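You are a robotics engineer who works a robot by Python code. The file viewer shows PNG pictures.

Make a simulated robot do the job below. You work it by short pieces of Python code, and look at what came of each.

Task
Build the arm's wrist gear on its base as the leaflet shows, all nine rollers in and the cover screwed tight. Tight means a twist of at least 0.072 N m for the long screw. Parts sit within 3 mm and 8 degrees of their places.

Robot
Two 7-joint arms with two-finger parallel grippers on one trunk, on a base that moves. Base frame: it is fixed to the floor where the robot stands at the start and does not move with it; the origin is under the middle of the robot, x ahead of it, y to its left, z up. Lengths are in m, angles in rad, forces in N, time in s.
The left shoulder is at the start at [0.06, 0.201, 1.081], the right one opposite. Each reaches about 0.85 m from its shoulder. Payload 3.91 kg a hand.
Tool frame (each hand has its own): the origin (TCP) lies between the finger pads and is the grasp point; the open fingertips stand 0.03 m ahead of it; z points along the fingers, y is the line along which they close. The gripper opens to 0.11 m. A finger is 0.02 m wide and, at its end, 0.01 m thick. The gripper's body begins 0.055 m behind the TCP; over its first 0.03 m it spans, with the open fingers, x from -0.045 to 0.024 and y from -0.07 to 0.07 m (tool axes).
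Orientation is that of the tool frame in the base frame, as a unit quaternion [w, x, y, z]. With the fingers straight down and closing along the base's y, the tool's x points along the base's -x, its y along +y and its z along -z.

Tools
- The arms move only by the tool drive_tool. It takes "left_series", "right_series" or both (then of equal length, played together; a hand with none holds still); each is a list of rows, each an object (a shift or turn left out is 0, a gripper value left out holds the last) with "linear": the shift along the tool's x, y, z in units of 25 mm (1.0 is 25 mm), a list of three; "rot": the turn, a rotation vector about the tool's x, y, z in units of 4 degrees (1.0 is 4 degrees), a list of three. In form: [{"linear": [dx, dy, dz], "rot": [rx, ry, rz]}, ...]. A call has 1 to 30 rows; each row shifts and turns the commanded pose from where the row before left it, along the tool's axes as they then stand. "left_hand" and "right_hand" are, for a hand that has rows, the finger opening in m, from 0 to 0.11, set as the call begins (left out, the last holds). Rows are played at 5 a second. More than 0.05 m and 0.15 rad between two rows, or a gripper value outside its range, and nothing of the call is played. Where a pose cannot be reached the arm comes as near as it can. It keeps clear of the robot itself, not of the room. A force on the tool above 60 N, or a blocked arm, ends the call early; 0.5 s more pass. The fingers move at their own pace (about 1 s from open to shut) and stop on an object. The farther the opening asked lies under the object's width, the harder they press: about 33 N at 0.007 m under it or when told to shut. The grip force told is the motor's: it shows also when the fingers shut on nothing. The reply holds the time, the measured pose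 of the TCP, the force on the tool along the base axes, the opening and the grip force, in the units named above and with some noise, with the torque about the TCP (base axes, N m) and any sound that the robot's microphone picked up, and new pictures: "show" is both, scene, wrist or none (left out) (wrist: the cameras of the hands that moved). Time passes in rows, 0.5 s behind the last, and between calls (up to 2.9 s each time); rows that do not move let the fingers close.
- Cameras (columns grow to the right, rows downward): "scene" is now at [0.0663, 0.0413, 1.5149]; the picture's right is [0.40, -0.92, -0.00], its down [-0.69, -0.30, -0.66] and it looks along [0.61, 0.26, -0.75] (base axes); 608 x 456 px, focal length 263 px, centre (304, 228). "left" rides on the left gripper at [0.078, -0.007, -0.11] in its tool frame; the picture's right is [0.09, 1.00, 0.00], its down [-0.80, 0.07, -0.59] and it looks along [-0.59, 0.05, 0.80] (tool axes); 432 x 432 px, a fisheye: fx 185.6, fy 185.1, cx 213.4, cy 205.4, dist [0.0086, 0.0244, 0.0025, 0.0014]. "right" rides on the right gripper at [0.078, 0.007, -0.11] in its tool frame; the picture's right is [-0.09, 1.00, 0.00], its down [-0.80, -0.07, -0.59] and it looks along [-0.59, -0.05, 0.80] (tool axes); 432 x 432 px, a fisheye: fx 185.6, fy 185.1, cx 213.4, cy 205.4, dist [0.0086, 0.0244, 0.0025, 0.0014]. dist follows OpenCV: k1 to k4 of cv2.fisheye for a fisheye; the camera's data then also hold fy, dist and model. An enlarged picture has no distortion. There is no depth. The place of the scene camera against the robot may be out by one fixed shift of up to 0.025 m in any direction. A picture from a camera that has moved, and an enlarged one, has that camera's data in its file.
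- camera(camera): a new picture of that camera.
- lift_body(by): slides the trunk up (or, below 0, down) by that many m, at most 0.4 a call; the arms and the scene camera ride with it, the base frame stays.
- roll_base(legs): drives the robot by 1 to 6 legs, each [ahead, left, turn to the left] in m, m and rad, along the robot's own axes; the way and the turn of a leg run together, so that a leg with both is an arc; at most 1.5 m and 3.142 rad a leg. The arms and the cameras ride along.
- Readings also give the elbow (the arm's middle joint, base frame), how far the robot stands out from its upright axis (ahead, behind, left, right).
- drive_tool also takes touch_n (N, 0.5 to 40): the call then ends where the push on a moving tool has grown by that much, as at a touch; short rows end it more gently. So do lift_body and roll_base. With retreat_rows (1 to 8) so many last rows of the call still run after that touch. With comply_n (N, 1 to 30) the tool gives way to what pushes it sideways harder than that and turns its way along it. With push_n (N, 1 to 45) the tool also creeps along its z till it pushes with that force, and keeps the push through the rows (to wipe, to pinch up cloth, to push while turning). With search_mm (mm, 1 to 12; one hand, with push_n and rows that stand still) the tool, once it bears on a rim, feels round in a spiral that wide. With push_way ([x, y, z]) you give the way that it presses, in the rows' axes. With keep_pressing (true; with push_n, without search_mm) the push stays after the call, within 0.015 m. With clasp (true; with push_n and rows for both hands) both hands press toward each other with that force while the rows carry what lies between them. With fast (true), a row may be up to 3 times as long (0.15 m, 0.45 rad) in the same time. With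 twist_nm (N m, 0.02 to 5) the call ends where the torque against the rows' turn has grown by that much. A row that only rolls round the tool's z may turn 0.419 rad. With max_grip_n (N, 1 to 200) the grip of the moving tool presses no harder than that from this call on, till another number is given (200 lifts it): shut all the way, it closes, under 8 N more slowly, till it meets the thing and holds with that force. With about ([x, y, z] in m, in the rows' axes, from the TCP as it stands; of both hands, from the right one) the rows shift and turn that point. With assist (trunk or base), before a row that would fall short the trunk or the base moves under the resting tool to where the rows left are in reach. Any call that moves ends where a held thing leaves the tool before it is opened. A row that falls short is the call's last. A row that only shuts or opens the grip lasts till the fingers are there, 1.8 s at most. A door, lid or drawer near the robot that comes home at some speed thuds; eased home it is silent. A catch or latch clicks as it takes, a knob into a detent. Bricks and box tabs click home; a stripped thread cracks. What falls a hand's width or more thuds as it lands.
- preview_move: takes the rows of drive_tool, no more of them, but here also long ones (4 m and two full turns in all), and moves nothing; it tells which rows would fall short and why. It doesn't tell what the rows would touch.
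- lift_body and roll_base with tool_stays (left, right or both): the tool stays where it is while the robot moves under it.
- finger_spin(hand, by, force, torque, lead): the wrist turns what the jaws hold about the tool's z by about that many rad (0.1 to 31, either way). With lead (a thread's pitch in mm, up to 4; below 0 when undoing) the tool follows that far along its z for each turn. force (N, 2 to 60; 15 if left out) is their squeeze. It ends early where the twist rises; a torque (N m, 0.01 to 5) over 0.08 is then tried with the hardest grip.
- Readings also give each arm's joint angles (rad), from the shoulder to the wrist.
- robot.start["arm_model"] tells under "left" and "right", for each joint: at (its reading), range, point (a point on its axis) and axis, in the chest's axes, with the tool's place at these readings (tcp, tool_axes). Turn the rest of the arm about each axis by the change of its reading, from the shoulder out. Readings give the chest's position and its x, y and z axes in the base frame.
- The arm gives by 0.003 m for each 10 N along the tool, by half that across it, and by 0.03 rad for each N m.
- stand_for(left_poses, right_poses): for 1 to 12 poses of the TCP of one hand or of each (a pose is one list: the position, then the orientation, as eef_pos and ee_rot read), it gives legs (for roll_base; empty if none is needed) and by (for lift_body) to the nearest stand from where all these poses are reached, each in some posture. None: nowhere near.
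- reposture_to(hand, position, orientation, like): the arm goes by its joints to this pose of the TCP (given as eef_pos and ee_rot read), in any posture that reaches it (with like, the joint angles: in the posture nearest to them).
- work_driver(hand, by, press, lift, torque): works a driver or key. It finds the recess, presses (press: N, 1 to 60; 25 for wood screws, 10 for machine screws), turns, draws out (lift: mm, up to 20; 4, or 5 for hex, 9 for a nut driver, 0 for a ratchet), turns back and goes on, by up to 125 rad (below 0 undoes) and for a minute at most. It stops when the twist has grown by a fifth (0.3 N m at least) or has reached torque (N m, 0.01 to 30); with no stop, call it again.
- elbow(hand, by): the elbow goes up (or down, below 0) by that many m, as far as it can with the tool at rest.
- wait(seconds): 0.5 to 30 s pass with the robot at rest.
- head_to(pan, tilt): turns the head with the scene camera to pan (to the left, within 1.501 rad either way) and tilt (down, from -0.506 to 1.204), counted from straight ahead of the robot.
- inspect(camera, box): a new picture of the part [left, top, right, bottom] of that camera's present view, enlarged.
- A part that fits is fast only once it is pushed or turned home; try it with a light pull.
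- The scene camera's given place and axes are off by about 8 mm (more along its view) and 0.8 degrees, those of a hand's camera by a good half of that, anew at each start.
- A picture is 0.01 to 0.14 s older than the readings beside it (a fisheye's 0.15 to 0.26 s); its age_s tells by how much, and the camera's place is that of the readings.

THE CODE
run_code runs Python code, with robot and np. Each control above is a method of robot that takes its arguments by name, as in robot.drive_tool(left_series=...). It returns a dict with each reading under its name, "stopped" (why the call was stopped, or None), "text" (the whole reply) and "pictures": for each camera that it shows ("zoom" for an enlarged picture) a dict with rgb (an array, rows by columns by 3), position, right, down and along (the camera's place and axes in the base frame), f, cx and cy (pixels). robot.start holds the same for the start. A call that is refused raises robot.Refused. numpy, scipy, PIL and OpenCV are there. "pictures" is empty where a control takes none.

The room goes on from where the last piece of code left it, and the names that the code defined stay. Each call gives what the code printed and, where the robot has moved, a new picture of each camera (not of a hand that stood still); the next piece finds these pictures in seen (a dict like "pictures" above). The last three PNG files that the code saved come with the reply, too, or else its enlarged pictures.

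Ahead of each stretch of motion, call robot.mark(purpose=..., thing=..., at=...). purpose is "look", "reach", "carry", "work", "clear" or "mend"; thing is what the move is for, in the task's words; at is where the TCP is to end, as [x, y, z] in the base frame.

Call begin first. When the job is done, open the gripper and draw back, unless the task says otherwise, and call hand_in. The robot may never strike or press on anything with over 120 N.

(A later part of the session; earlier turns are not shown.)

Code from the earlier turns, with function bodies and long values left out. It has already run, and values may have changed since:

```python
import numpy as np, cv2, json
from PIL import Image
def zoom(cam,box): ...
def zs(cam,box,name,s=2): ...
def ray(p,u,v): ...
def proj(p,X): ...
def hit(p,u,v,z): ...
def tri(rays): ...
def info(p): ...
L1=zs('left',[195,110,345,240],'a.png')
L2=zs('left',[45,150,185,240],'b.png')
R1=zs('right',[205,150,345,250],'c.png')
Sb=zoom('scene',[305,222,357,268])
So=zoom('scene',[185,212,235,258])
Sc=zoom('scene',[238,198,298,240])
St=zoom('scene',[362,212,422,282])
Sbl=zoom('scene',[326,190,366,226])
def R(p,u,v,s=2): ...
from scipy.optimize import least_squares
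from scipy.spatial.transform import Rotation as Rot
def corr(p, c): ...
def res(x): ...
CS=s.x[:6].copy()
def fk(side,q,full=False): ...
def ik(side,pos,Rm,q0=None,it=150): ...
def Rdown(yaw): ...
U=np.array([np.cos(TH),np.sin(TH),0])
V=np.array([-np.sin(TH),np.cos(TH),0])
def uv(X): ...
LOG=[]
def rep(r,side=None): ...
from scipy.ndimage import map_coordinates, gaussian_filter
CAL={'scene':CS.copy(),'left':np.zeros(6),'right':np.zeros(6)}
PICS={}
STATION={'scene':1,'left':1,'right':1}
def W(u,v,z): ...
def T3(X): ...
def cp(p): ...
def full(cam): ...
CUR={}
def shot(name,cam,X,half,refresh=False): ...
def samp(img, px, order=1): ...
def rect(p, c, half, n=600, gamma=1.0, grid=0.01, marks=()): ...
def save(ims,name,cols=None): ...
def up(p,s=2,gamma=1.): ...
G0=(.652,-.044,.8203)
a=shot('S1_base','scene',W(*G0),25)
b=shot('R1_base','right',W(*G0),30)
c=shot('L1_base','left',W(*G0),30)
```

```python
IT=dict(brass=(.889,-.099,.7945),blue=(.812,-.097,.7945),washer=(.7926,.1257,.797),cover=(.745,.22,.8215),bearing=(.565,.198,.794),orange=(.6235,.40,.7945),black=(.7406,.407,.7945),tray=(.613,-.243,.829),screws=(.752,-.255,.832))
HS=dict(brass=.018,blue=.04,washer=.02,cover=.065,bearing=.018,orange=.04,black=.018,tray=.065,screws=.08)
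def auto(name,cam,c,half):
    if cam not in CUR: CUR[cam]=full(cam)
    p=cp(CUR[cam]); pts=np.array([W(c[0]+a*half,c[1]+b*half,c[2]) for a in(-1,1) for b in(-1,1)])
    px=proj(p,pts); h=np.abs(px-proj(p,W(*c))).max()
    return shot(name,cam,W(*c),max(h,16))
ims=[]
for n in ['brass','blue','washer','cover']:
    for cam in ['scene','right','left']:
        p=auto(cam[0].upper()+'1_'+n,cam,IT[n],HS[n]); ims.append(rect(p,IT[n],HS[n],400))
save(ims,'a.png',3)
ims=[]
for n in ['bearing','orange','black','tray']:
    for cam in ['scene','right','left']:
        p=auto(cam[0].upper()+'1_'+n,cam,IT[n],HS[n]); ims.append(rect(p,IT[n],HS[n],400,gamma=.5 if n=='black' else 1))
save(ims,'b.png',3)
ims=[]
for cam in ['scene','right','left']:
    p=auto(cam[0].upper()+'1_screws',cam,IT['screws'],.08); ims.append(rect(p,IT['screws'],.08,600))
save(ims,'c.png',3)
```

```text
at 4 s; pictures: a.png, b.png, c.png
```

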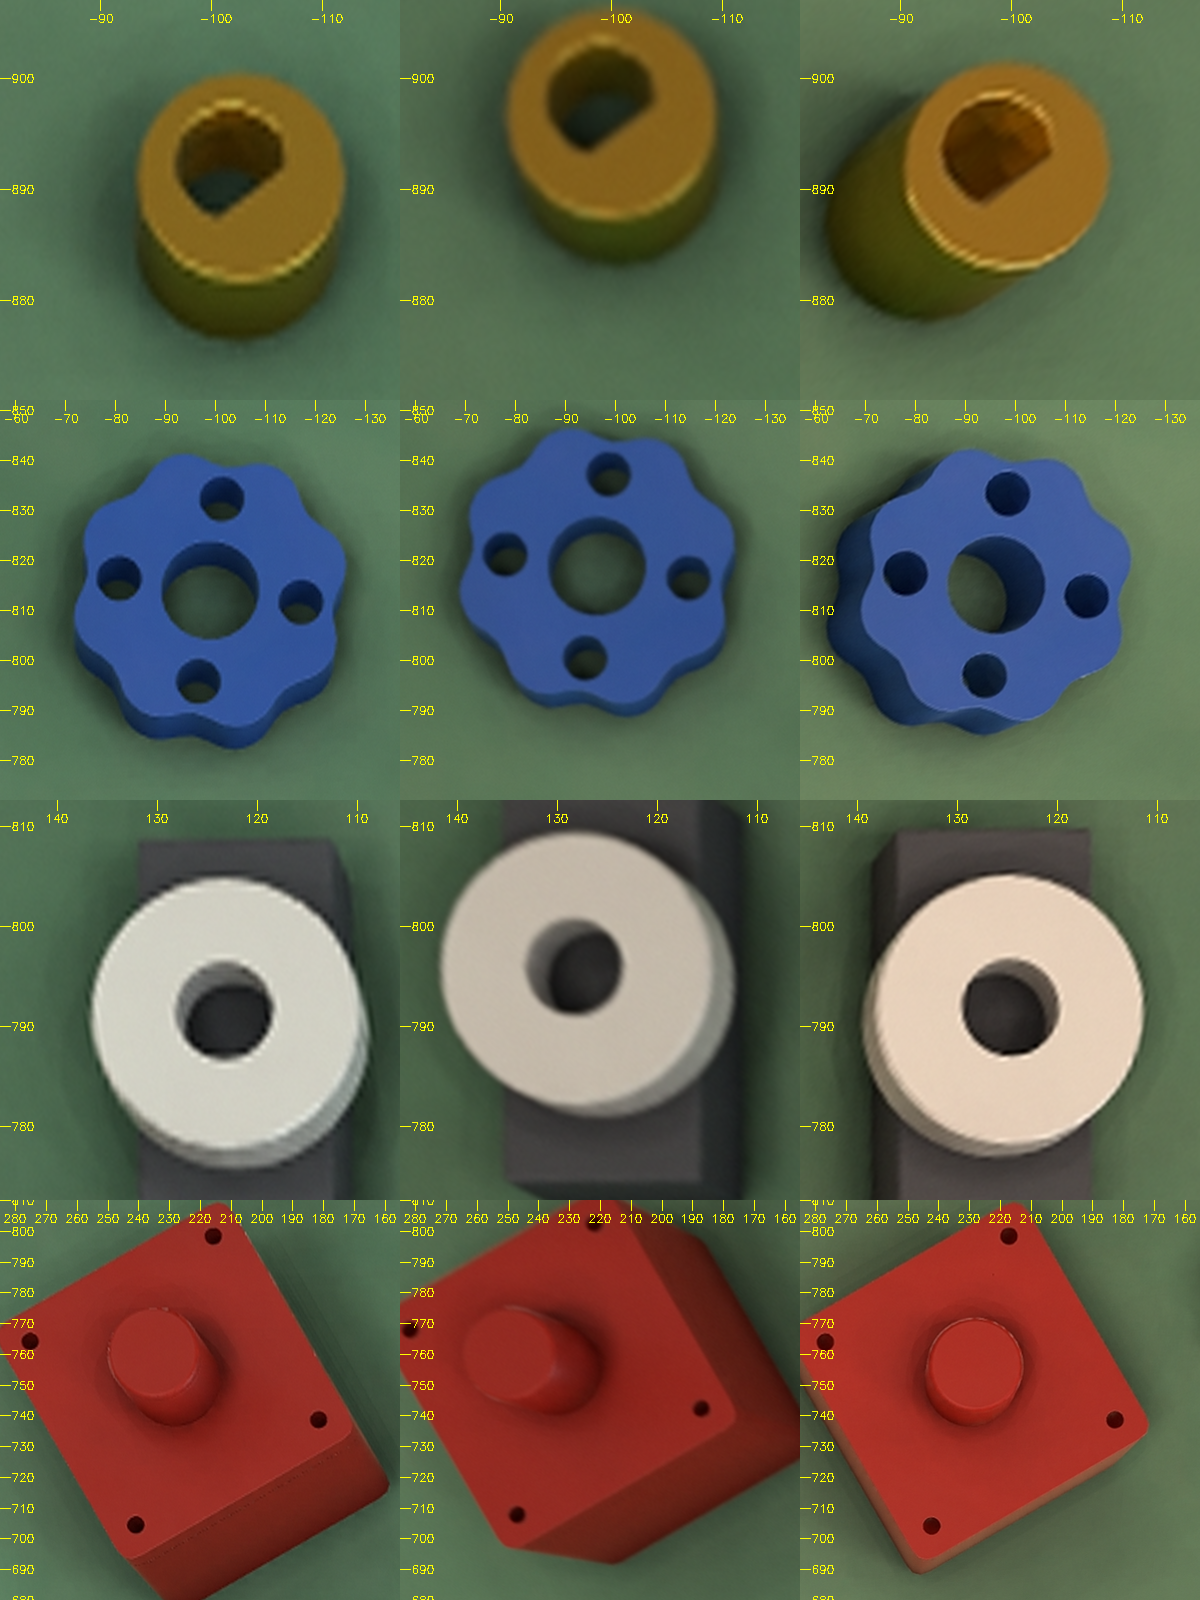

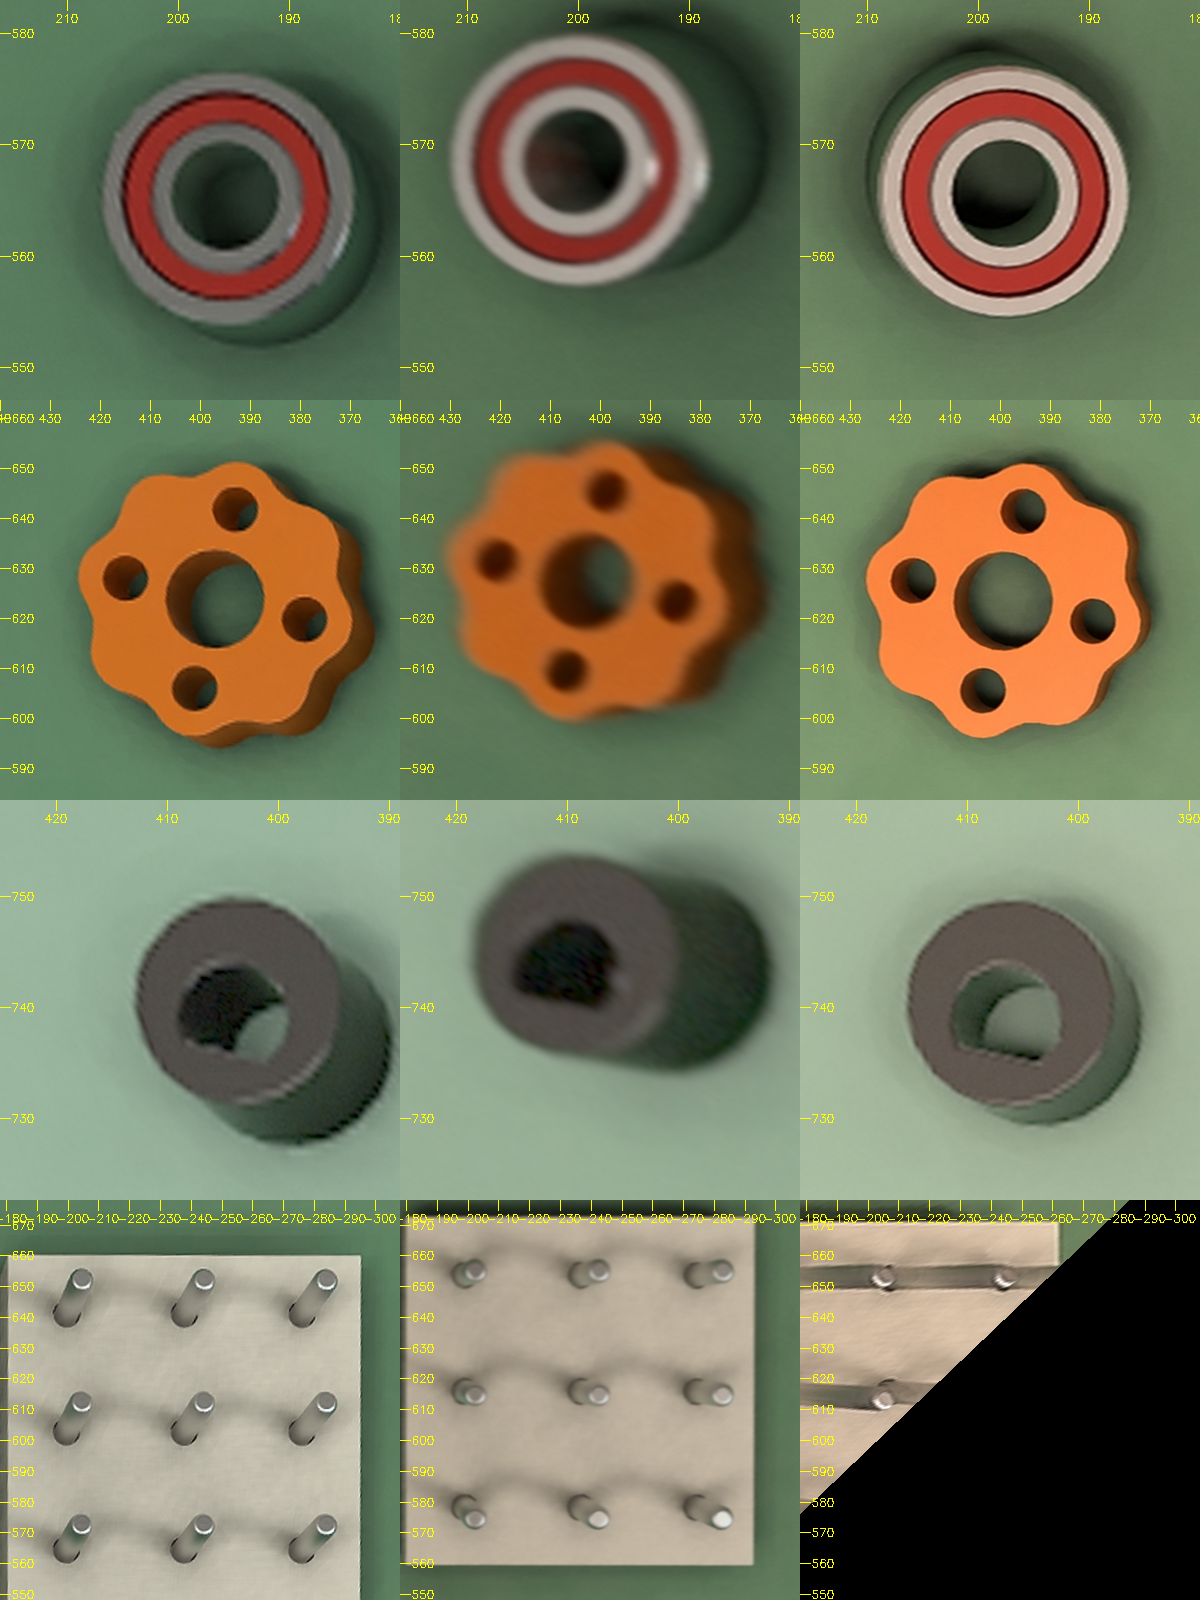

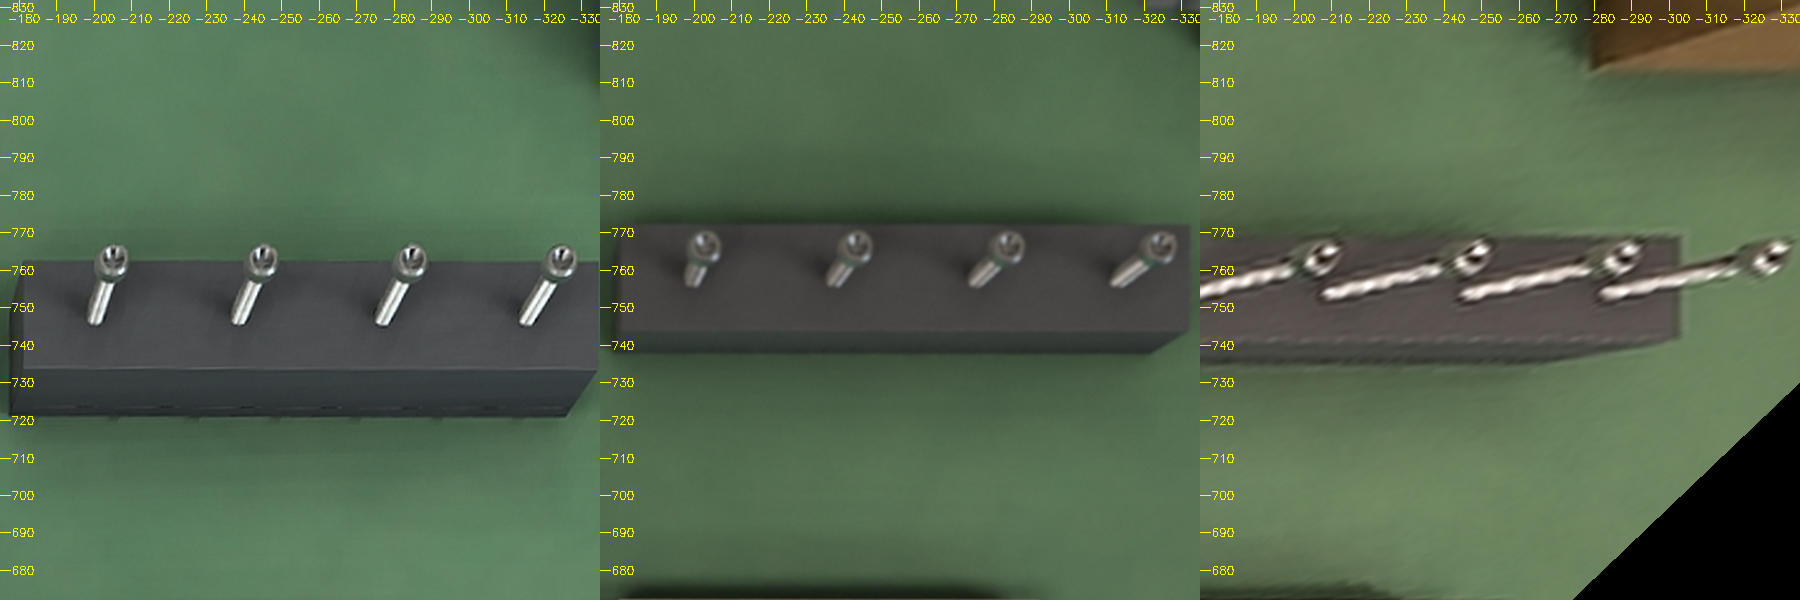

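```python
def edge_pts(p,c,r,w=0.0012,angs=None,sig=0.00012,n=72,sign=0):
    pc=cp(p); angs=np.linspace(0,2*np.pi,n,endpoint=False) if angs is None else np.radians(np.asarray(angs,float))
    st=0.00003; rr=np.arange(max(r-w-0.0005,0),r+w+0.0005,st)
    uu=c[0]+np.cos(angs)[:,None]*rr; vv=c[1]+np.sin(angs)[:,None]*rr
    X=uu[...,None]*U+vv[...,None]*V+np.array([0,0,c[2]])
    im=samp(p['rgb'],proj(pc,X),1)
    from scipy.ndimage import gaussian_filter1d
    g=gaussian_filter1d(im,sig/st,axis=1,order=1,mode='nearest')
    m=np.linalg.norm(g,axis=2) if sign==0 else np.maximum(sign*g.sum(2),0)
    m[:,np.abs(rr-r)>w]=0
    out=[]
    for i in range(len(angs)):
        k=m[i].argmax()
        if m[i,k]<=0: continue
        lo=k
        while lo>0 and m[i,lo-1]>.6*m[i,k]: lo-=1
        hi=k
        while hi<len(rr)-1 and m[i,hi+1]>.6*m[i,k]: hi+=1
        ww=m[i,lo:hi+1]-.6*m[i,k]; rk=(rr[lo:hi+1]*ww).sum()/ww.sum()
        out.append((c[0]+np.cos(angs[i])*rk,c[1]+np.sin(angs[i])*rk,m[i,k]))
    return np.array(out)
def circ(p,c,r,w=0.0012,angs=None,fixr=False,sign=0,it=3,sig=0.00012):
    c=np.array(c,float)
    for k in range(it):
        e=edge_pts(p,c,r,w if k==0 else min(w,0.0007),angs,sig=sig,sign=sign)
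        f=lambda x:(np.hypot(e[:,0]-x[0]*1e-3,e[:,1]-x[1]*1e-3)-(r if fixr else x[2]*1e-3))*1e3
        s=least_squares(f,[c[0]*1e3,c[1]*1e3,r*1e3],loss='cauchy',f_scale=0.08)
        c[:2]=s.x[:2]*1e-3
        if not fixr: r=s.x[2]*1e-3
    return c,r,np.median(np.abs(s.fun))
OBS={}  # (pic,feature)->(px,sigma)
FT={}   # feature -> [u,v,z]
GRP={}  # feature -> z group
def addobs(pn,f,c,sig=0.25,grp=None):
    p=PICS[pn]; OBS[(pn,f)]=(proj(cp(p),W(*c)),sig)
    if f not in FT: FT[f]=np.array(c,float)
    if grp: GRP[f]=grp
    GRP.setdefault(f,f)
def meas(pn,f,c,r,grp=None,sig=0.25,quiet=True,**k):
    c2,r2,e=circ(PICS[pn],c,r,**k)
    if not quiet or e>0.12: print(pn,f,np.round(c2*1e3,2),'d=%.2f'%(r2*2e3),'res %.3f'%e)
    addobs(pn,f,c2,sig,grp); return c2,r2
def basepts(c):
    d={'h%d'%k:(c[0]+.0307*np.cos(a),c[1]+.0307*np.sin(a),.0042) for k,a in enumerate(np.radians(-90+40*np.arange(9)))}
    d.update({'c%d'%k:(c[0]+a*.0344,c[1]+b*.0344,.0025) for k,(a,b) in enumerate([(1,1),(1,-1),(-1,-1),(-1,1)])})
    return d
for pn,c in dict(S1_base=(.6524,-.0456),R1_base=(.6552,-.0421),L1_base=(.6529,-.0448)).items():
    for f,(u,v,r) in basepts(c).items():
        if pn=='S1_base' and f=='h3': continue
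        if pn=='L1_base' and f in('h0','h1','h8'): continue
        meas(pn,f,(u,v,.8203),r,'plate',quiet=(f not in('h2','c0')),sign=1)
for pn,c in dict(S1_blue=(.8141,-.099),R1_blue=(.819,-.0964),L1_blue=(.8151,-.0963)).items():
    meas(pn,'blue',(*c,.7945),.0097,'blue',quiet=False)
    for k in range(4):
        a=np.radians(-7.2+90*k); meas(pn,'blue%d'%k,(c[0]+.0184*np.cos(a),c[1]+.0184*np.sin(a),.7945),.0044,'blue',quiet=k>0,sign=1)
for pn,c in dict(S1_orange=(.6238,.397),R1_orange=(.6275,.4025),L1_orange=(.6234,.3993)).items():
    sg=.5 if pn[0]=='R' else .25
    meas(pn,'orange',(*c,.7945),.0097,'orange',quiet=False,sig=sg)
    for k in range(4):
        a=np.radians(-12.8+90*k); meas(pn,'orange%d'%k,(c[0]+.0184*np.cos(a),c[1]+.0184*np.sin(a),.7945),.0044,'orange',quiet=k>0,sign=1,sig=sg)
for pn,c in dict(S1_washer=(.7914,.1232),R1_washer=(.796,.1282),L1_washer=(.7918,.1247)).items():
    meas(pn,'washer',(*c,.797),.0048,quiet=False,sign=1); print(circ(PICS[pn],(*c,.797),.0135,sign=-1))
for pn,c in dict(S1_bearing=(.5652,.1955),R1_bearing=(.5686,.2002),L1_bearing=(.5657,.1976)).items():
    meas(pn,'bearing',(*c,.794),.0048,quiet=False,sign=1,w=.0008); print(circ(PICS[pn],(*c,.794),.0112,sign=-1,w=.0008))
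for pn,c in dict(S1_brass=(.8911,-.1027),R1_brass=(.8967,-.1001),L1_brass=(.8921,-.0996)).items():
    meas(pn,'brass',(*c,.7945),.0093,quiet=False,w=.0008,sig=.5)
for pn,c in dict(S1_black=(.7405,.4035),R1_black=(.7447,.409),L1_black=(.7404,.406)).items():
    meas(pn,'black',(*c,.7945),.0092,quiet=False,w=.0008,sig=.6)
for pn,cs in dict(S1_cover=[(.7983,.2158),(.7385,.1815),(.7043,.241),(.764,.2752)],R1_cover=[None,(.7423,.187),(.7076,.247),None],L1_cover=[(.7983,.2172),(.7385,.1827),(.7041,.2423),(.7639,.2769)]).items():
    for k,c in enumerate(cs):
        if c: meas(pn,'cov%d'%k,(*c,.8215),.0027,'cover',quiet=k>1,sign=1,sig=.3)
```

```text
S1_base h2 [682.55 -50.99 820.3 ] d=8.39 res 0.036
S1_base c0 [686.54 -11.36 820.3 ] d=5.09 res 0.036
R1_base h2 [685.65 -47.59 820.3 ] d=8.11 res 0.023
R1_base c0 [689.66  -7.61 820.3 ] d=4.79 res 0.028
L1_base h2 [683.1  -50.38 820.3 ] d=8.28 res 0.079
L1_base c0 [687.09 -10.66 820.3 ] d=4.79 res 0.047
S1_blue blue [813.88 -99.04 794.5 ] d=19.54 res 0.038
S1_blue blue0 [ 832.17 -101.41  794.5 ] d=8.86 res 0.030
R1_blue blue [818.74 -96.4  794.5 ] d=19.58 res 0.022
R1_blue blue0 [837.13 -98.75 794.5 ] d=8.79 res 0.026
L1_blue blue [815.   -96.25 794.5 ] d=19.47 res 0.026
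L1_blue blue0 [833.2  -98.57 794.5 ] d=8.83 res 0.034
S1_orange orange [623.68 396.98 794.5 ] d=19.65 res 0.032
S1_orange orange0 [641.61 392.93 794.5 ] d=8.99 res 0.030
R1_orange orange [627.2  402.58 794.5 ] d=18.93 res 0.042
R1_orange orange0 [645.18 398.6  794.5 ] d=8.11 res 0.048
L1_orange orange [623.28 399.35 794.5 ] d=19.72 res 0.031
L1_orange orange0 [641.22 395.31 794.5 ] d=9.03 res 0.022
S1_washer washer [791.53 123.26 797.  ] d=9.67 res 0.031
(array([0.79124471, 0.12312163, 0.797     ]), np.float64(0.013403005580859339), np.float64(0.04498042894140932))
R1_washer washer [795.9  128.28 797.  ] d=9.59 res 0.022
(array([0.7957231 , 0.12802418, 0.797     ]), np.float64(0.013573675995457193), np.float64(0.04631828135003707))
L1_washer washer [791.84 124.63 797.  ] d=9.69 res 0.023
(array([0.79163321, 0.12475352, 0.797     ]), np.float64(0.013386746507804564), np.float64(0.026230216550703934))
S1_bearing bearing [565.36 195.72 794.  ] d=9.69 res 0.031
(array([0.56513503, 0.19544821, 0.794     ]), np.float64(0.011303989369046571), np.float64(0.053880401991520874))
R1_bearing bearing [568.48 200.21 794.  ] d=9.43 res 0.031
(array([0.5685678 , 0.20004466, 0.794     ]), np.float64(0.011220945798452836), np.float64(0.03889139114363321))
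L1_bearing bearing [565.58 197.51 794.  ] d=9.67 res 0.010
(array([0.56569783, 0.19759995, 0.794     ]), np.float64(0.011121053794640038), np.float64(0.05075155642932528))
S1_brass brass [ 890.92 -102.71  794.5 ] d=18.70 res 0.041
R1_brass brass [ 896.63 -100.06  794.5 ] d=18.91 res 0.042
L1_brass brass [892.02 -99.59 794.5 ] d=18.53 res 0.060
S1_black black [740.54 403.59 794.5 ] d=18.63 res 0.065
R1_black black [744.63 409.35 794.5 ] d=18.61 res 0.078
L1_black black [740.27 406.12 794.5 ] d=18.59 res 0.048
S1_cover cov0 [798.22 215.68 821.5 ] d=5.51 res 0.029
S1_cover cov1 [738.56 181.44 821.5 ] d=5.51 res 0.036
R1_cover cov1 [742.17 187.04 821.5 ] d=5.11 res 0.057
L1_cover cov0 [798.24 217.1  821.5 ] d=5.59 res 0.035
L1_cover cov1 [738.54 182.62 821.5 ] d=5.59 res 0.029
at 4 s; pictures: none, as the robot has not moved
```

```python
STC={}  # (cam,station)->6 correction
def cp(p):
    if 'cam' not in p: return p
    q=corr(p,CAL[p['cam']])
    if 'st' in p and (p['cam'],p['st']) in STC: q=corr(q,STC[(p['cam'],p['st'])])
    return q
def reg(name,p,cam,st): p=dict(p);p['cam']=cam;p['st']=st;p['name']=name;PICS[name]=p
for n,p in dict(base=Sb,orange=So,cover=Sc,blue=Sbl,tray=St).items(): reg('S0_'+n,p,'scene',0)
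reg('L0_a',L1,'left',0);reg('L0_b',L2,'left',0);reg('R0_a',R1,'right',0)
EXTRA=[]  # extra residual functions f(cal,pts)->list
SIG_ST=[0.0003,0.001]
def BA(verbose=True):
    sts=sorted({(PICS[pn]['cam'],PICS[pn]['st']) for pn,_ in OBS}); fts=sorted({f for _,f in OBS}); gs=sorted({GRP[f] for f in fts})
    cams=['scene','left','right']
    gz={g:np.mean([FT[f][2] for f in fts if GRP[f]==g]) for g in gs}
    x0=np.r_[np.concatenate([CAL[c] for c in cams]),np.concatenate([STC.get(s,np.zeros(6)) for s in sts]),np.concatenate([FT[f][:2] for f in fts]),[gz[g] for g in gs]]*1e3
    nS=18+6*len(sts); nF=nS+2*len(fts)
    keys=list(OBS); pns=sorted({k[0] for k in keys})
    pi=np.array([pns.index(k[0]) for k in keys]); fi=np.array([fts.index(k[1]) for k in keys]); gi=np.array([gs.index(GRP[f]) for f in fts])
    px=np.array([OBS[k][0] for k in keys]); sg=np.array([OBS[k][1] for k in keys])
    ps=[PICS[n] for n in pns]; P0=np.array([p['position'] for p in ps]); M0=np.array([np.stack([p['right'],p['down'],p['along']],1) for p in ps])
    Uu,_,Vt=np.linalg.svd(M0); M0=Uu@Vt
    K=np.array([[p['f'],p.get('fy',p['f']),p['cx'],p['cy']] for p in ps]); ci=np.array([cams.index(p['cam']) for p in ps]); si=np.array([sts.index((p['cam'],p['st'])) for p in ps])
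    sst=np.array([([.01]*3+[.01]*3) if s==('scene',0) else ([.001]*3+[.002]*3) if s[1]==0 else [SIG_ST[0]]*3+[SIG_ST[1]]*3 for s in sts])
    def f(x):
        x=x*1e-3; C=x[:18].reshape(3,6); S=x[18:nS].reshape(-1,6); F=np.c_[x[nS:nF].reshape(-1,2),x[nF:][gi]]
        Pp=P0+np.einsum('nij,nj->ni',M0,C[ci,:3]); M=M0@Rot.from_rotvec(C[ci,3:]).as_matrix()
        Pp=Pp+np.einsum('nij,nj->ni',M,S[si,:3]); M=M@Rot.from_rotvec(S[si,3:]).as_matrix()
        X=F[:,:1]*U+F[:,1:2]*V+F[:,2:]*np.array([0,0,1.])
        c=np.einsum('nij,ni->nj',M[pi],X[fi]-Pp[pi])
        r=(K[pi,2:]+K[pi,:2]*c[:,:2]/c[:,2:]-px)/sg[:,None]
        pr=np.r_[C[0,:3]/.015,C[0,3:]/.01,C[1,:3]/.003,C[1,3:]/.006,C[2,:3]/.003,C[2,3:]/.006,(S/sst).ravel(),(x[nF:]-np.array([gz[g] for g in gs]))/.02]
        ex=[v for e in EXTRA for v in e(dict(zip(cams,C)),dict(zip(fts,F)))]
        rr=r.ravel(); rr=np.sign(rr)*np.sqrt(2*4*(np.sqrt(1+rr**2/4)-1))
        return np.r_[rr,pr,ex]
    s=least_squares(f,x0,method='lm')
    x=s.x*1e-3
    for k,c in enumerate(cams): CAL[c]=x[6*k:6*k+6]
    for k,st in enumerate(sts): STC[st]=x[18+6*k:24+6*k]
    for k,n in enumerate(fts): FT[n]=np.r_[x[nS+2*k:nS+2*k+2],x[nF+gi[k]]]
    cov=np.linalg.inv(s.jac.T@s.jac); sd=np.sqrt(np.diag(cov))
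    global SD; SD={n:np.r_[sd[nS+2*k:nS+2*k+2],sd[nF+gi[k]]] for k,n in enumerate(fts)}
    if verbose:
        r=s.fun[:2*len(keys)].reshape(-1,2); print('rms',np.sqrt((r**2).mean()).round(2),'worst',[(keys[k],r[k].round(1)) for k in np.argsort(-np.abs(r).max(1))[:4]])
        for k,c in enumerate(cams): print(c,np.round(CAL[c]*1e3,2),'+-',sd[6*k:6*k+6].round(2))
        for st in sts[-verbose:] if verbose>1 else sts: print(st,np.round(STC[st]*1e3,2))
def showft(*ns):
    for n in ns: print(n,np.round(FT[n]*1e3,2),'+-',SD[n].round(2))
BA()
RAD={**{'h%d'%k:.0042 for k in range(9)},**{'c%d'%k:.0025 for k in range(4)},**{n+'%d'%k:.0044 for k in range(4) for n in('blue','orange')},'blue':.0097,'orange':.0097,'washer':.0048,'bearing':.0048,**{'cov%d'%k:.0027 for k in range(4)}}
save([rect(PICS[n],FT[f],h,400,marks=[(*FT[g][:2],RAD[g]) for g in RAD]) for n,f,h in [('S0_base','h4',.07),('S0_blue','blue',.04),('S0_orange','orange',.04),('S0_cover','cov1',.08),('L0_a','orange',.04),('L0_a','cov1',.08),('L0_b','h4',.07),('R0_a','h4',.07)]],'a.png',4)
showft('h0','blue','orange','brass','black','washer','bearing','cov0')
```

```text
rms 0.21 worst [(('R1_bearing', 'bearing'), array([-0.7, -0.4])), (('S1_washer', 'washer'), array([ 0.1, -0.7])), (('S1_black', 'black'), array([0.7, 0.4])), (('L1_base', 'c0'), array([-0.3, -0.5]))]
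scene [  0.54 -22.89  -2.15  -4.84  -0.35 -11.38] +- [2.67 2.26 4.41 1.73 2.64 3.23]
left [ 0.47  0.62 -0.3   0.85 -3.87  1.14] +- [2.76 2.2  2.13 1.71 2.57 3.16]
right [-0.56 -1.67  0.71  4.87 -0.06 -0.57] +- [2.73 2.22 2.14 1.76 2.63 3.17]
('left', 1) [ 0.    0.01 -0.    0.02 -0.11  0.03]
('right', 1) [-0.01 -0.02  0.01  0.14 -0.   -0.02]
('scene', 1) [ 0.   -0.01 -0.   -0.05 -0.   -0.11]
h0 [651.66 -74.57 823.4 ] +- [2.24 2.46 3.62]
blue [813.84 -97.25 795.95] +- [2.76 2.65 3.83]
orange [623.82 398.61 795.76] +- [2.52 3.68 3.85]
brass [ 890.86 -100.9   795.83] +- [3.2  2.75 3.84]
black [740.55 405.07 795.61] +- [2.71 3.75 3.87]
washer [790.58 124.51 799.91] +- [2.6  2.34 3.79]
bearing [565.53 197.45 795.5 ] +- [2.31 2.51 3.82]
cov0 [797.07 216.57 824.52] +- [2.69 2.65 3.62]
at 4 s; pictures: a.png
```

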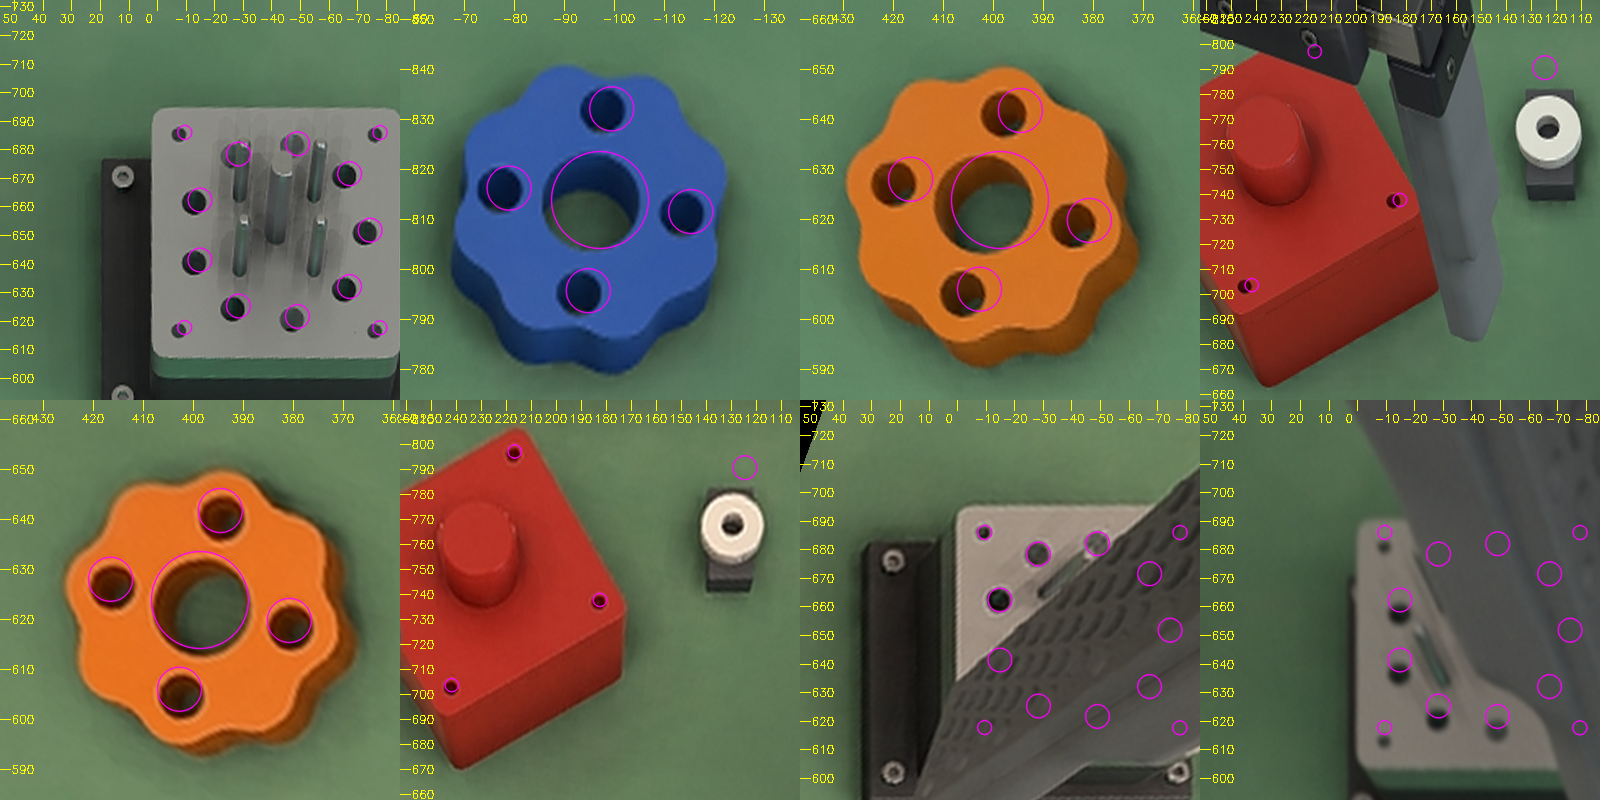

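```python
def meas_off(pn,fs,off=(0,0),**k):
    for f in fs:
        c=FT[f]+np.array([off[0],off[1],0]); meas(pn,f,c,RAD[f],GRP[f],**k)
meas_off('S0_base',['h0','h1','h4','h5','h6','h7','h8','c0','c1','c2','c3'],(-.0008,.0018),sign=1,sig=.4)
meas_off('S0_blue',['blue']+['blue%d'%k for k in range(4)],(-.0003,.0016),sig=.4)
meas_off('S0_orange',['orange']+['orange%d'%k for k in range(4)],(-.0006,.003),sig=.4)
meas_off('S0_cover',['cov1','cov2'],(-.0003,.002),sign=1,sig=.4)
meas_off('S0_cover',['washer'],(-.0003,.002),sign=1,sig=.4)
meas_off('L0_a',['orange']+['orange%d'%k for k in range(4)],(-.0006,0),sig=.4)
meas_off('L0_a',['cov0','cov1','cov2','washer','bearing'],(0,0),sign=1,sig=.4)
meas_off('L0_b',['c0','h3','h4'],(0,0),sign=1,sig=.4)
meas_off('R0_a',['c0','c3','h4','h5','h6','h7'],(-.004,0),sign=1,sig=.6)
BA()
showft('h0','blue','orange','brass','black','washer','bearing','cov0')
def quat2R(q): return Rot.from_quat([q[1],q[2],q[3],q[0]]).as_matrix()
NOM={}
for side in('left','right'):
    p=CUR[side]; r=LOG[-1]; Rt=quat2R(r[side+'_ee_rot'])
    print(side,Rt.T@(p['position']-np.array(r[side+'_eef_pos'])),np.round(Rt.T@np.stack([p['right'],p['down'],p['along']],1),4))
ims=[]
for side in('left','right'):
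    r=LOG[-1]; Rt=quat2R(r[side+'_ee_rot']); tp=np.array(r[side+'_eef_pos'])
    for sg in(-1,1):
        p=shot('%s1_tip%d'%(side[0].upper(),sg),side,tp+Rt@np.array([0,sg*.058,.022]),26)
        im=up(p,1.5,.7)
        for x in(-.01,.01):
            for y in (.055,.065):
                q=proj(cp(p),tp+Rt@np.array([x,sg*y,.03]))*1.5; cv2.circle(im,(int(q[0]),int(q[1])),3,(255,0,255),-1)
        ims.append(im)
save(ims,'a.png',2)
ims=[]
for side in('left','right'):
    r=LOG[-1]; Rt=quat2R(r[side+'_ee_rot']); tp=np.array(r[side+'_eef_pos'])
    for sg in(1,-1):
        p=shot('S1_%stip%d'%(side[0].upper(),sg),'scene',tp+Rt@np.array([0,sg*.058,.012]),22)
        im=up(p,1.3,.7)
        for x in(-.01,.01):
            for y in (.055,.065):
                q=proj(cp(p),tp+Rt@np.array([x,sg*y,.03]))*1.3; cv2.circle(im,(int(q[0]),int(q[1])),3,(255,0,255),-1)
        ims.append(im)
save(ims,'b.png',2)
```

```text
rms 0.2 worst [(('S1_washer', 'washer'), array([ 0.1, -0.8])), (('R1_bearing', 'bearing'), array([-0.7, -0.4])), (('S1_black', 'black'), array([0.6, 0.3])), (('R1_washer', 'washer'), array([-0.1, -0.5]))]
scene [  0.13 -23.16  -3.94  -5.03   0.2  -10.22] +- [2.42 2.15 2.69 1.6  2.28 2.67]
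left [ 1.84  1.38  0.04  1.   -4.37  2.9 ] +- [1.77 1.89 1.96 1.54 2.13 2.59]
right [-0.74 -1.22  0.59  4.59 -0.58  0.87] +- [2.51 2.19 2.07 1.6  2.17 2.6 ]
('left', 0) [-0.27 -0.09 -0.69  0.58 -0.21  2.28]
('left', 1) [ 0.04  0.02  0.06 -0.12 -0.07 -0.49]
('right', 0) [ 0.16  1.04  0.09 -1.89  0.14  1.24]
('right', 1) [-0.02 -0.11 -0.    0.6  -0.05 -0.28]
('scene', 0) [ 1.07 -1.22  2.56 -1.29  0.58 -0.44]
('scene', 1) [-0.   -0.01 -0.   -0.04 -0.   -0.1 ]
h0 [651.98 -74.41 822.01] +- [2.13 2.37 2.53]
blue [814.82 -97.38 794.4 ] +- [2.45 2.57 2.61]
orange [624.62 400.82 794.36] +- [1.85 1.87 2.66]
brass [ 892.15 -101.15  794.27] +- [2.64 2.67 2.62]
black [741.86 407.16 794.19] +- [2.03 1.98 2.7 ]
washer [791.74 125.33 798.46] +- [2.16 2.05 2.61]
bearing [565.83 198.88 794.07] +- [1.8  1.8  2.62]
cov0 [798.37 217.77 823.2 ] +- [2.13 1.96 2.55]
left [ 0.07859577 -0.00852694 -0.11044843] [[ 0.0858 -0.8016 -0.5916]
 [ 0.9963  0.0685  0.0518]
 [-0.001  -0.5939  0.8046]]
right [ 0.07629751  0.00612718 -0.11114782] [[-0.088  -0.8008 -0.5925]
 [ 0.9961 -0.0695 -0.0541]
 [ 0.0021 -0.5949  0.8038]]
at 4 s; pictures: a.png, b.png
```

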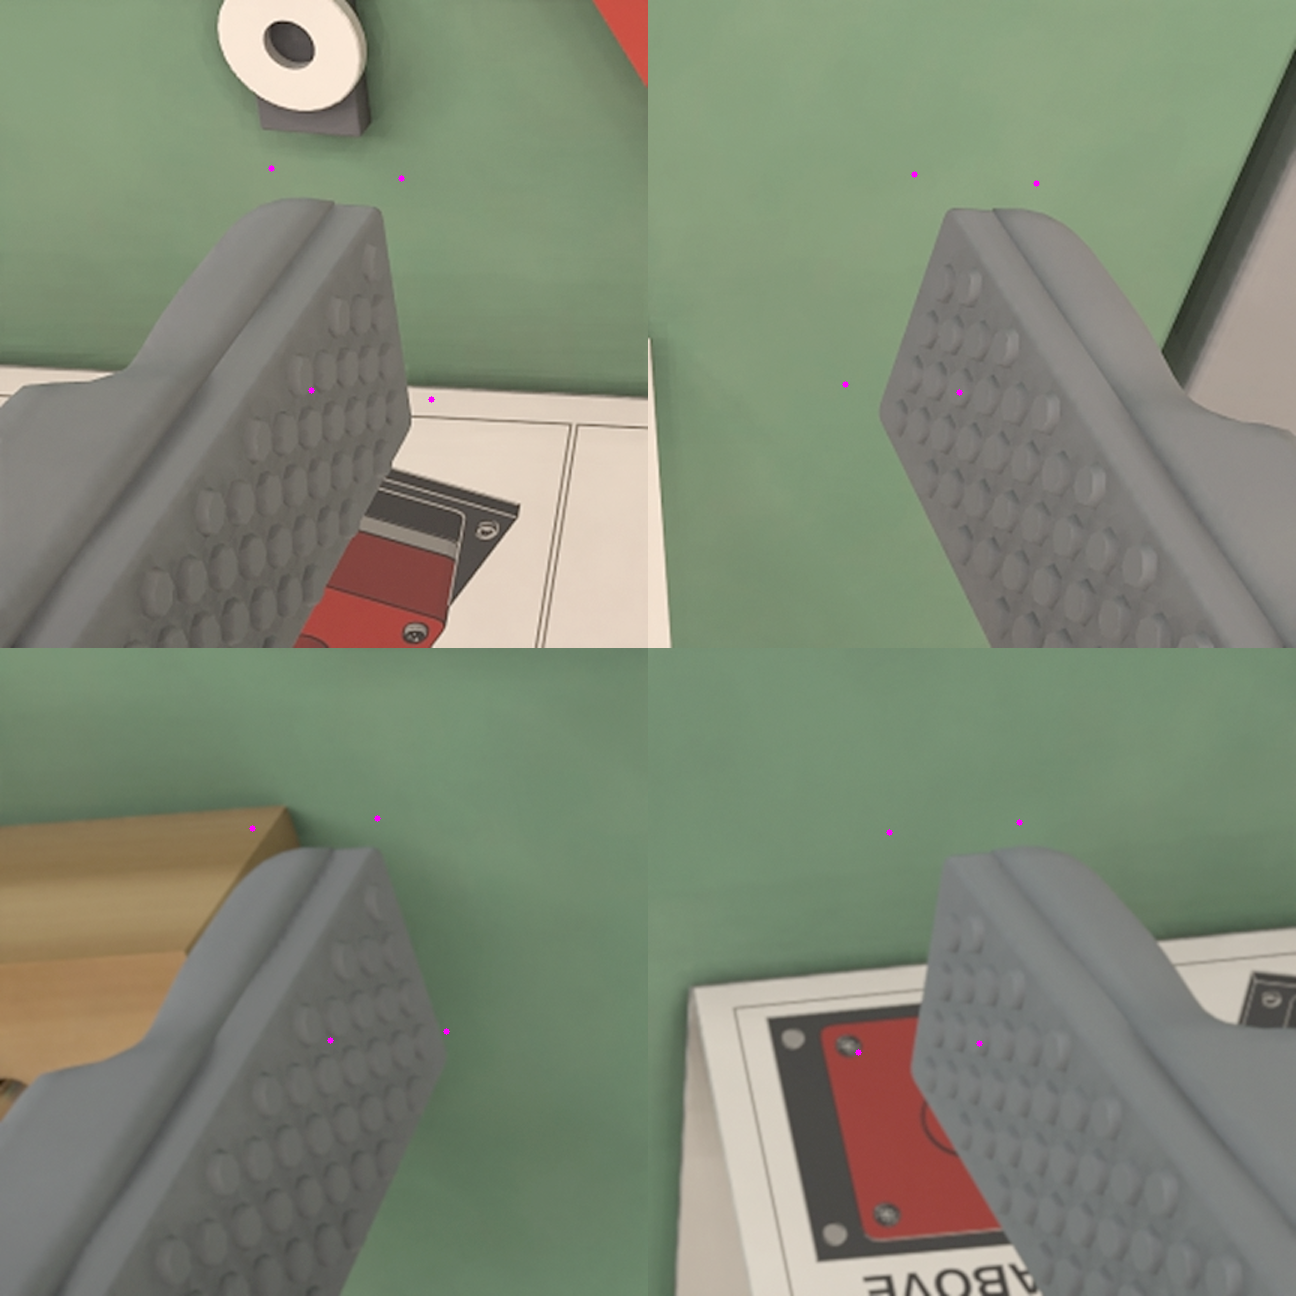

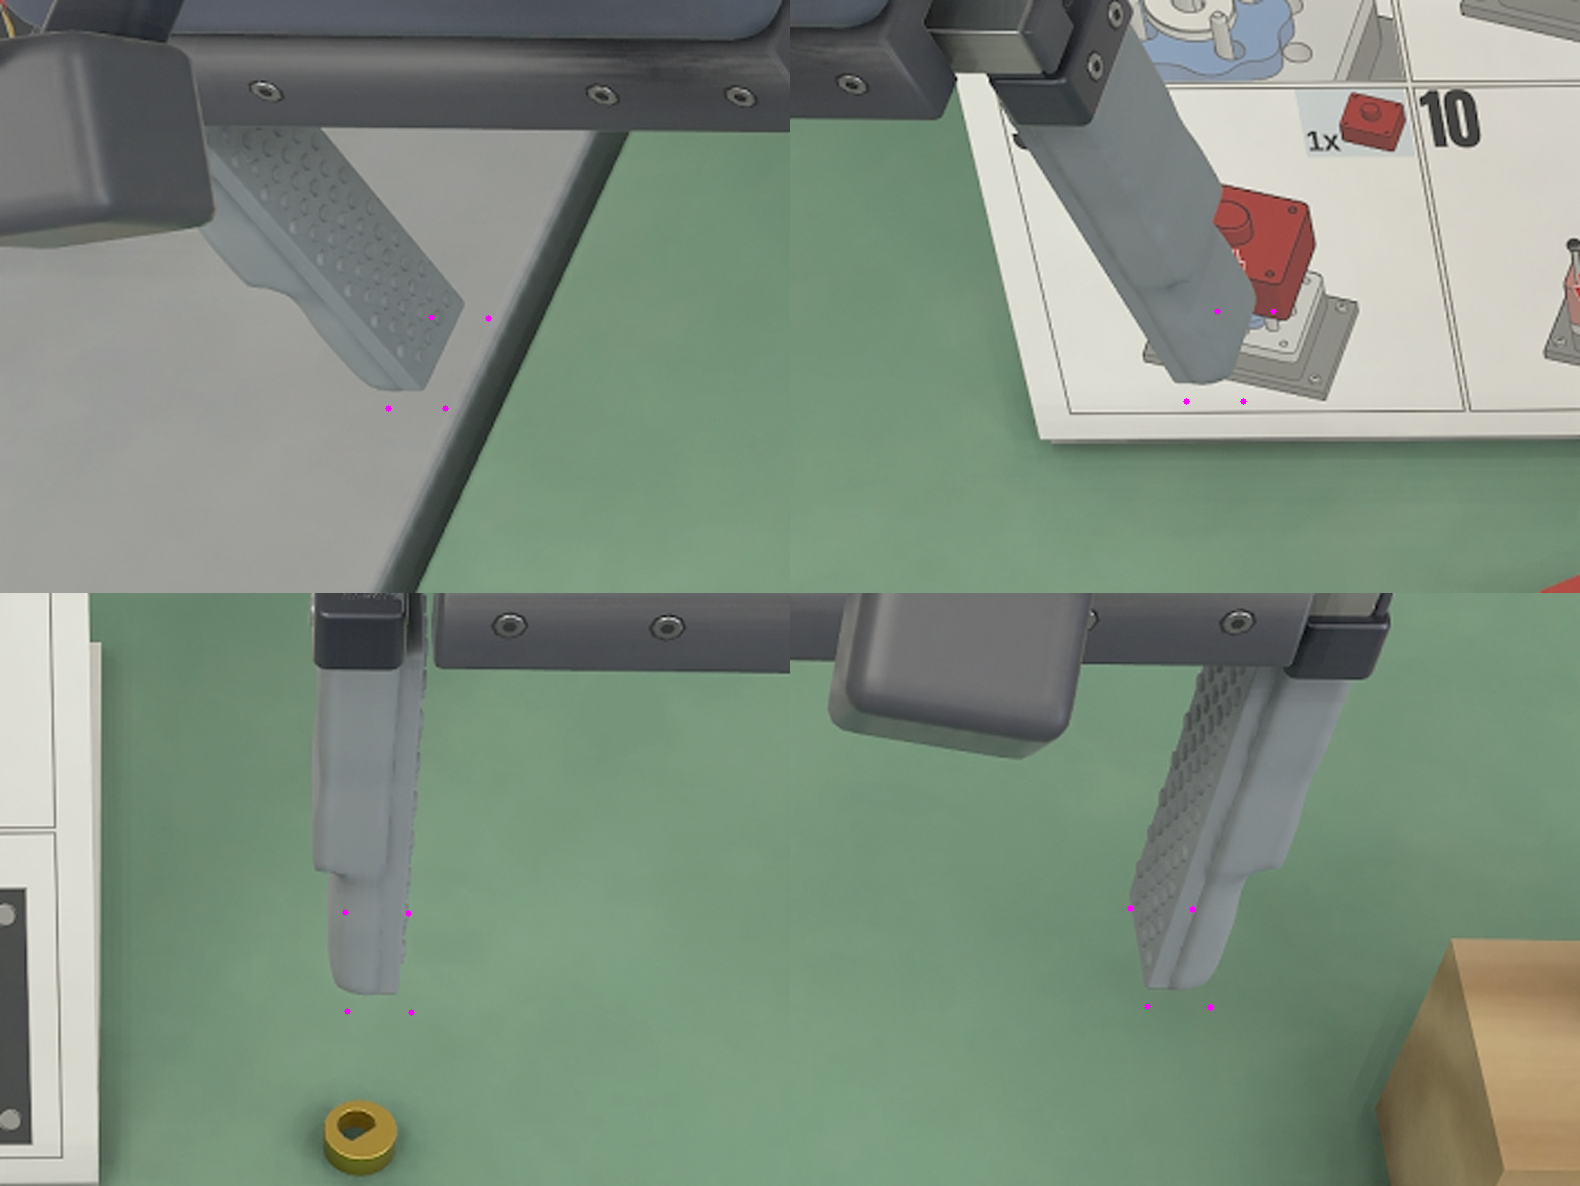

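```python
for i in range(3):
    r=robot.camera(camera='right'); print(r.keys(), r['text'][:300]); print(info(r['pictures']['right']))
print(info(seen['right']) if 'right' in seen else seen.keys())
print(robot.preview_move(right_series=[{'linear':[0,0,1]}])['text'])
```

```text
dict_keys(['stopped', 'text', 'taken', 'pictures']) taken
{'position': array([0.6416, 0.0749, 1.2304]), 'right': array([-0.2567,  0.9665, -0.0019]), 'down': array([0.7777, 0.2077, 0.5933]), 'along': array([ 0.5739,  0.1508, -0.805 ]), 'f': 185.6, 'cx': 213.4, 'cy': 205.4, 'fy': 185.1, 'dist': array([0.0086, 0.0244, 0.0025, 0.0014]), 'model': 'fisheye', 'age_s': 0.196, 'rgb': (432, 432, 3)}
dict_keys(['stopped', 'text', 'taken', 'pictures']) taken
{'position': array([0.6416, 0.0749, 1.2304]), 'right': array([-0.2567,  0.9665, -0.0019]), 'down': array([0.7777, 0.2077, 0.5933]), 'along': array([ 0.5739,  0.1508, -0.805 ]), 'f': 185.6, 'cx': 213.4, 'cy': 205.4, 'fy': 185.1, 'dist': array([0.0086, 0.0244, 0.0025, 0.0014]), 'model': 'fisheye', 'age_s': 0.196, 'rgb': (432, 432, 3)}
dict_keys(['stopped', 'text', 'taken', 'pictures']) taken
{'position': array([0.6416, 0.0749, 1.2304]), 'right': array([-0.2567,  0.9665, -0.0019]), 'down': array([0.7777, 0.2077, 0.5933]), 'along': array([ 0.5739,  0.1508, -0.805 ]), 'f': 185.6, 'cx': 213.4, 'cy': 205.4, 'fy': 185.1, 'dist': array([0.0086, 0.0244, 0.0025, 0.0014]), 'model': 'fisheye', 'age_s': 0.196, 'rgb': (432, 432, 3)}
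{'position': array([0.6416, 0.0749, 1.2304]), 'right': array([-0.2567,  0.9665, -0.0019]), 'down': array([0.7777, 0.2077, 0.5933]), 'along': array([ 0.5739,  0.1508, -0.805 ]), 'f': 185.6, 'cx': 213.4, 'cy': 205.4, 'fy': 185.1, 'dist': array([0.0086, 0.0244, 0.0025, 0.0014]), 'model': 'fisheye', 'age_s': 0.196, 'rgb': (432, 432, 3)}
every row is in reach
at 4 s; pictures: scene
```

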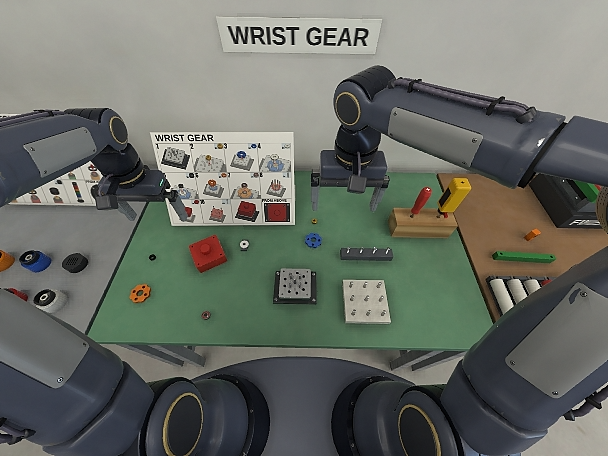

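```python
ims=[]
SC={'left':[(104,247),(155,251),(284,258),(326,257)],'right':[(108,258),(152,259),(286,252),(332,245)]}
for side in SC:
    for k,(u,v) in enumerate(SC[side]):
        p=dict(zoom(side,[u-14,v-14,u+14,v+14])); reg('%s1_scr%d'%(side[0].upper(),k),p,side,1)
        im=up(p,1,.7)
        for g in range(0,432,50): cv2.line(im,(g,0),(g,8),(255,255,0)); cv2.line(im,(0,g),(8,g),(255,255,0))
        ims.append(im)
save(ims,'a.png',4)
```

```text
at 4 s; pictures: a.png
```

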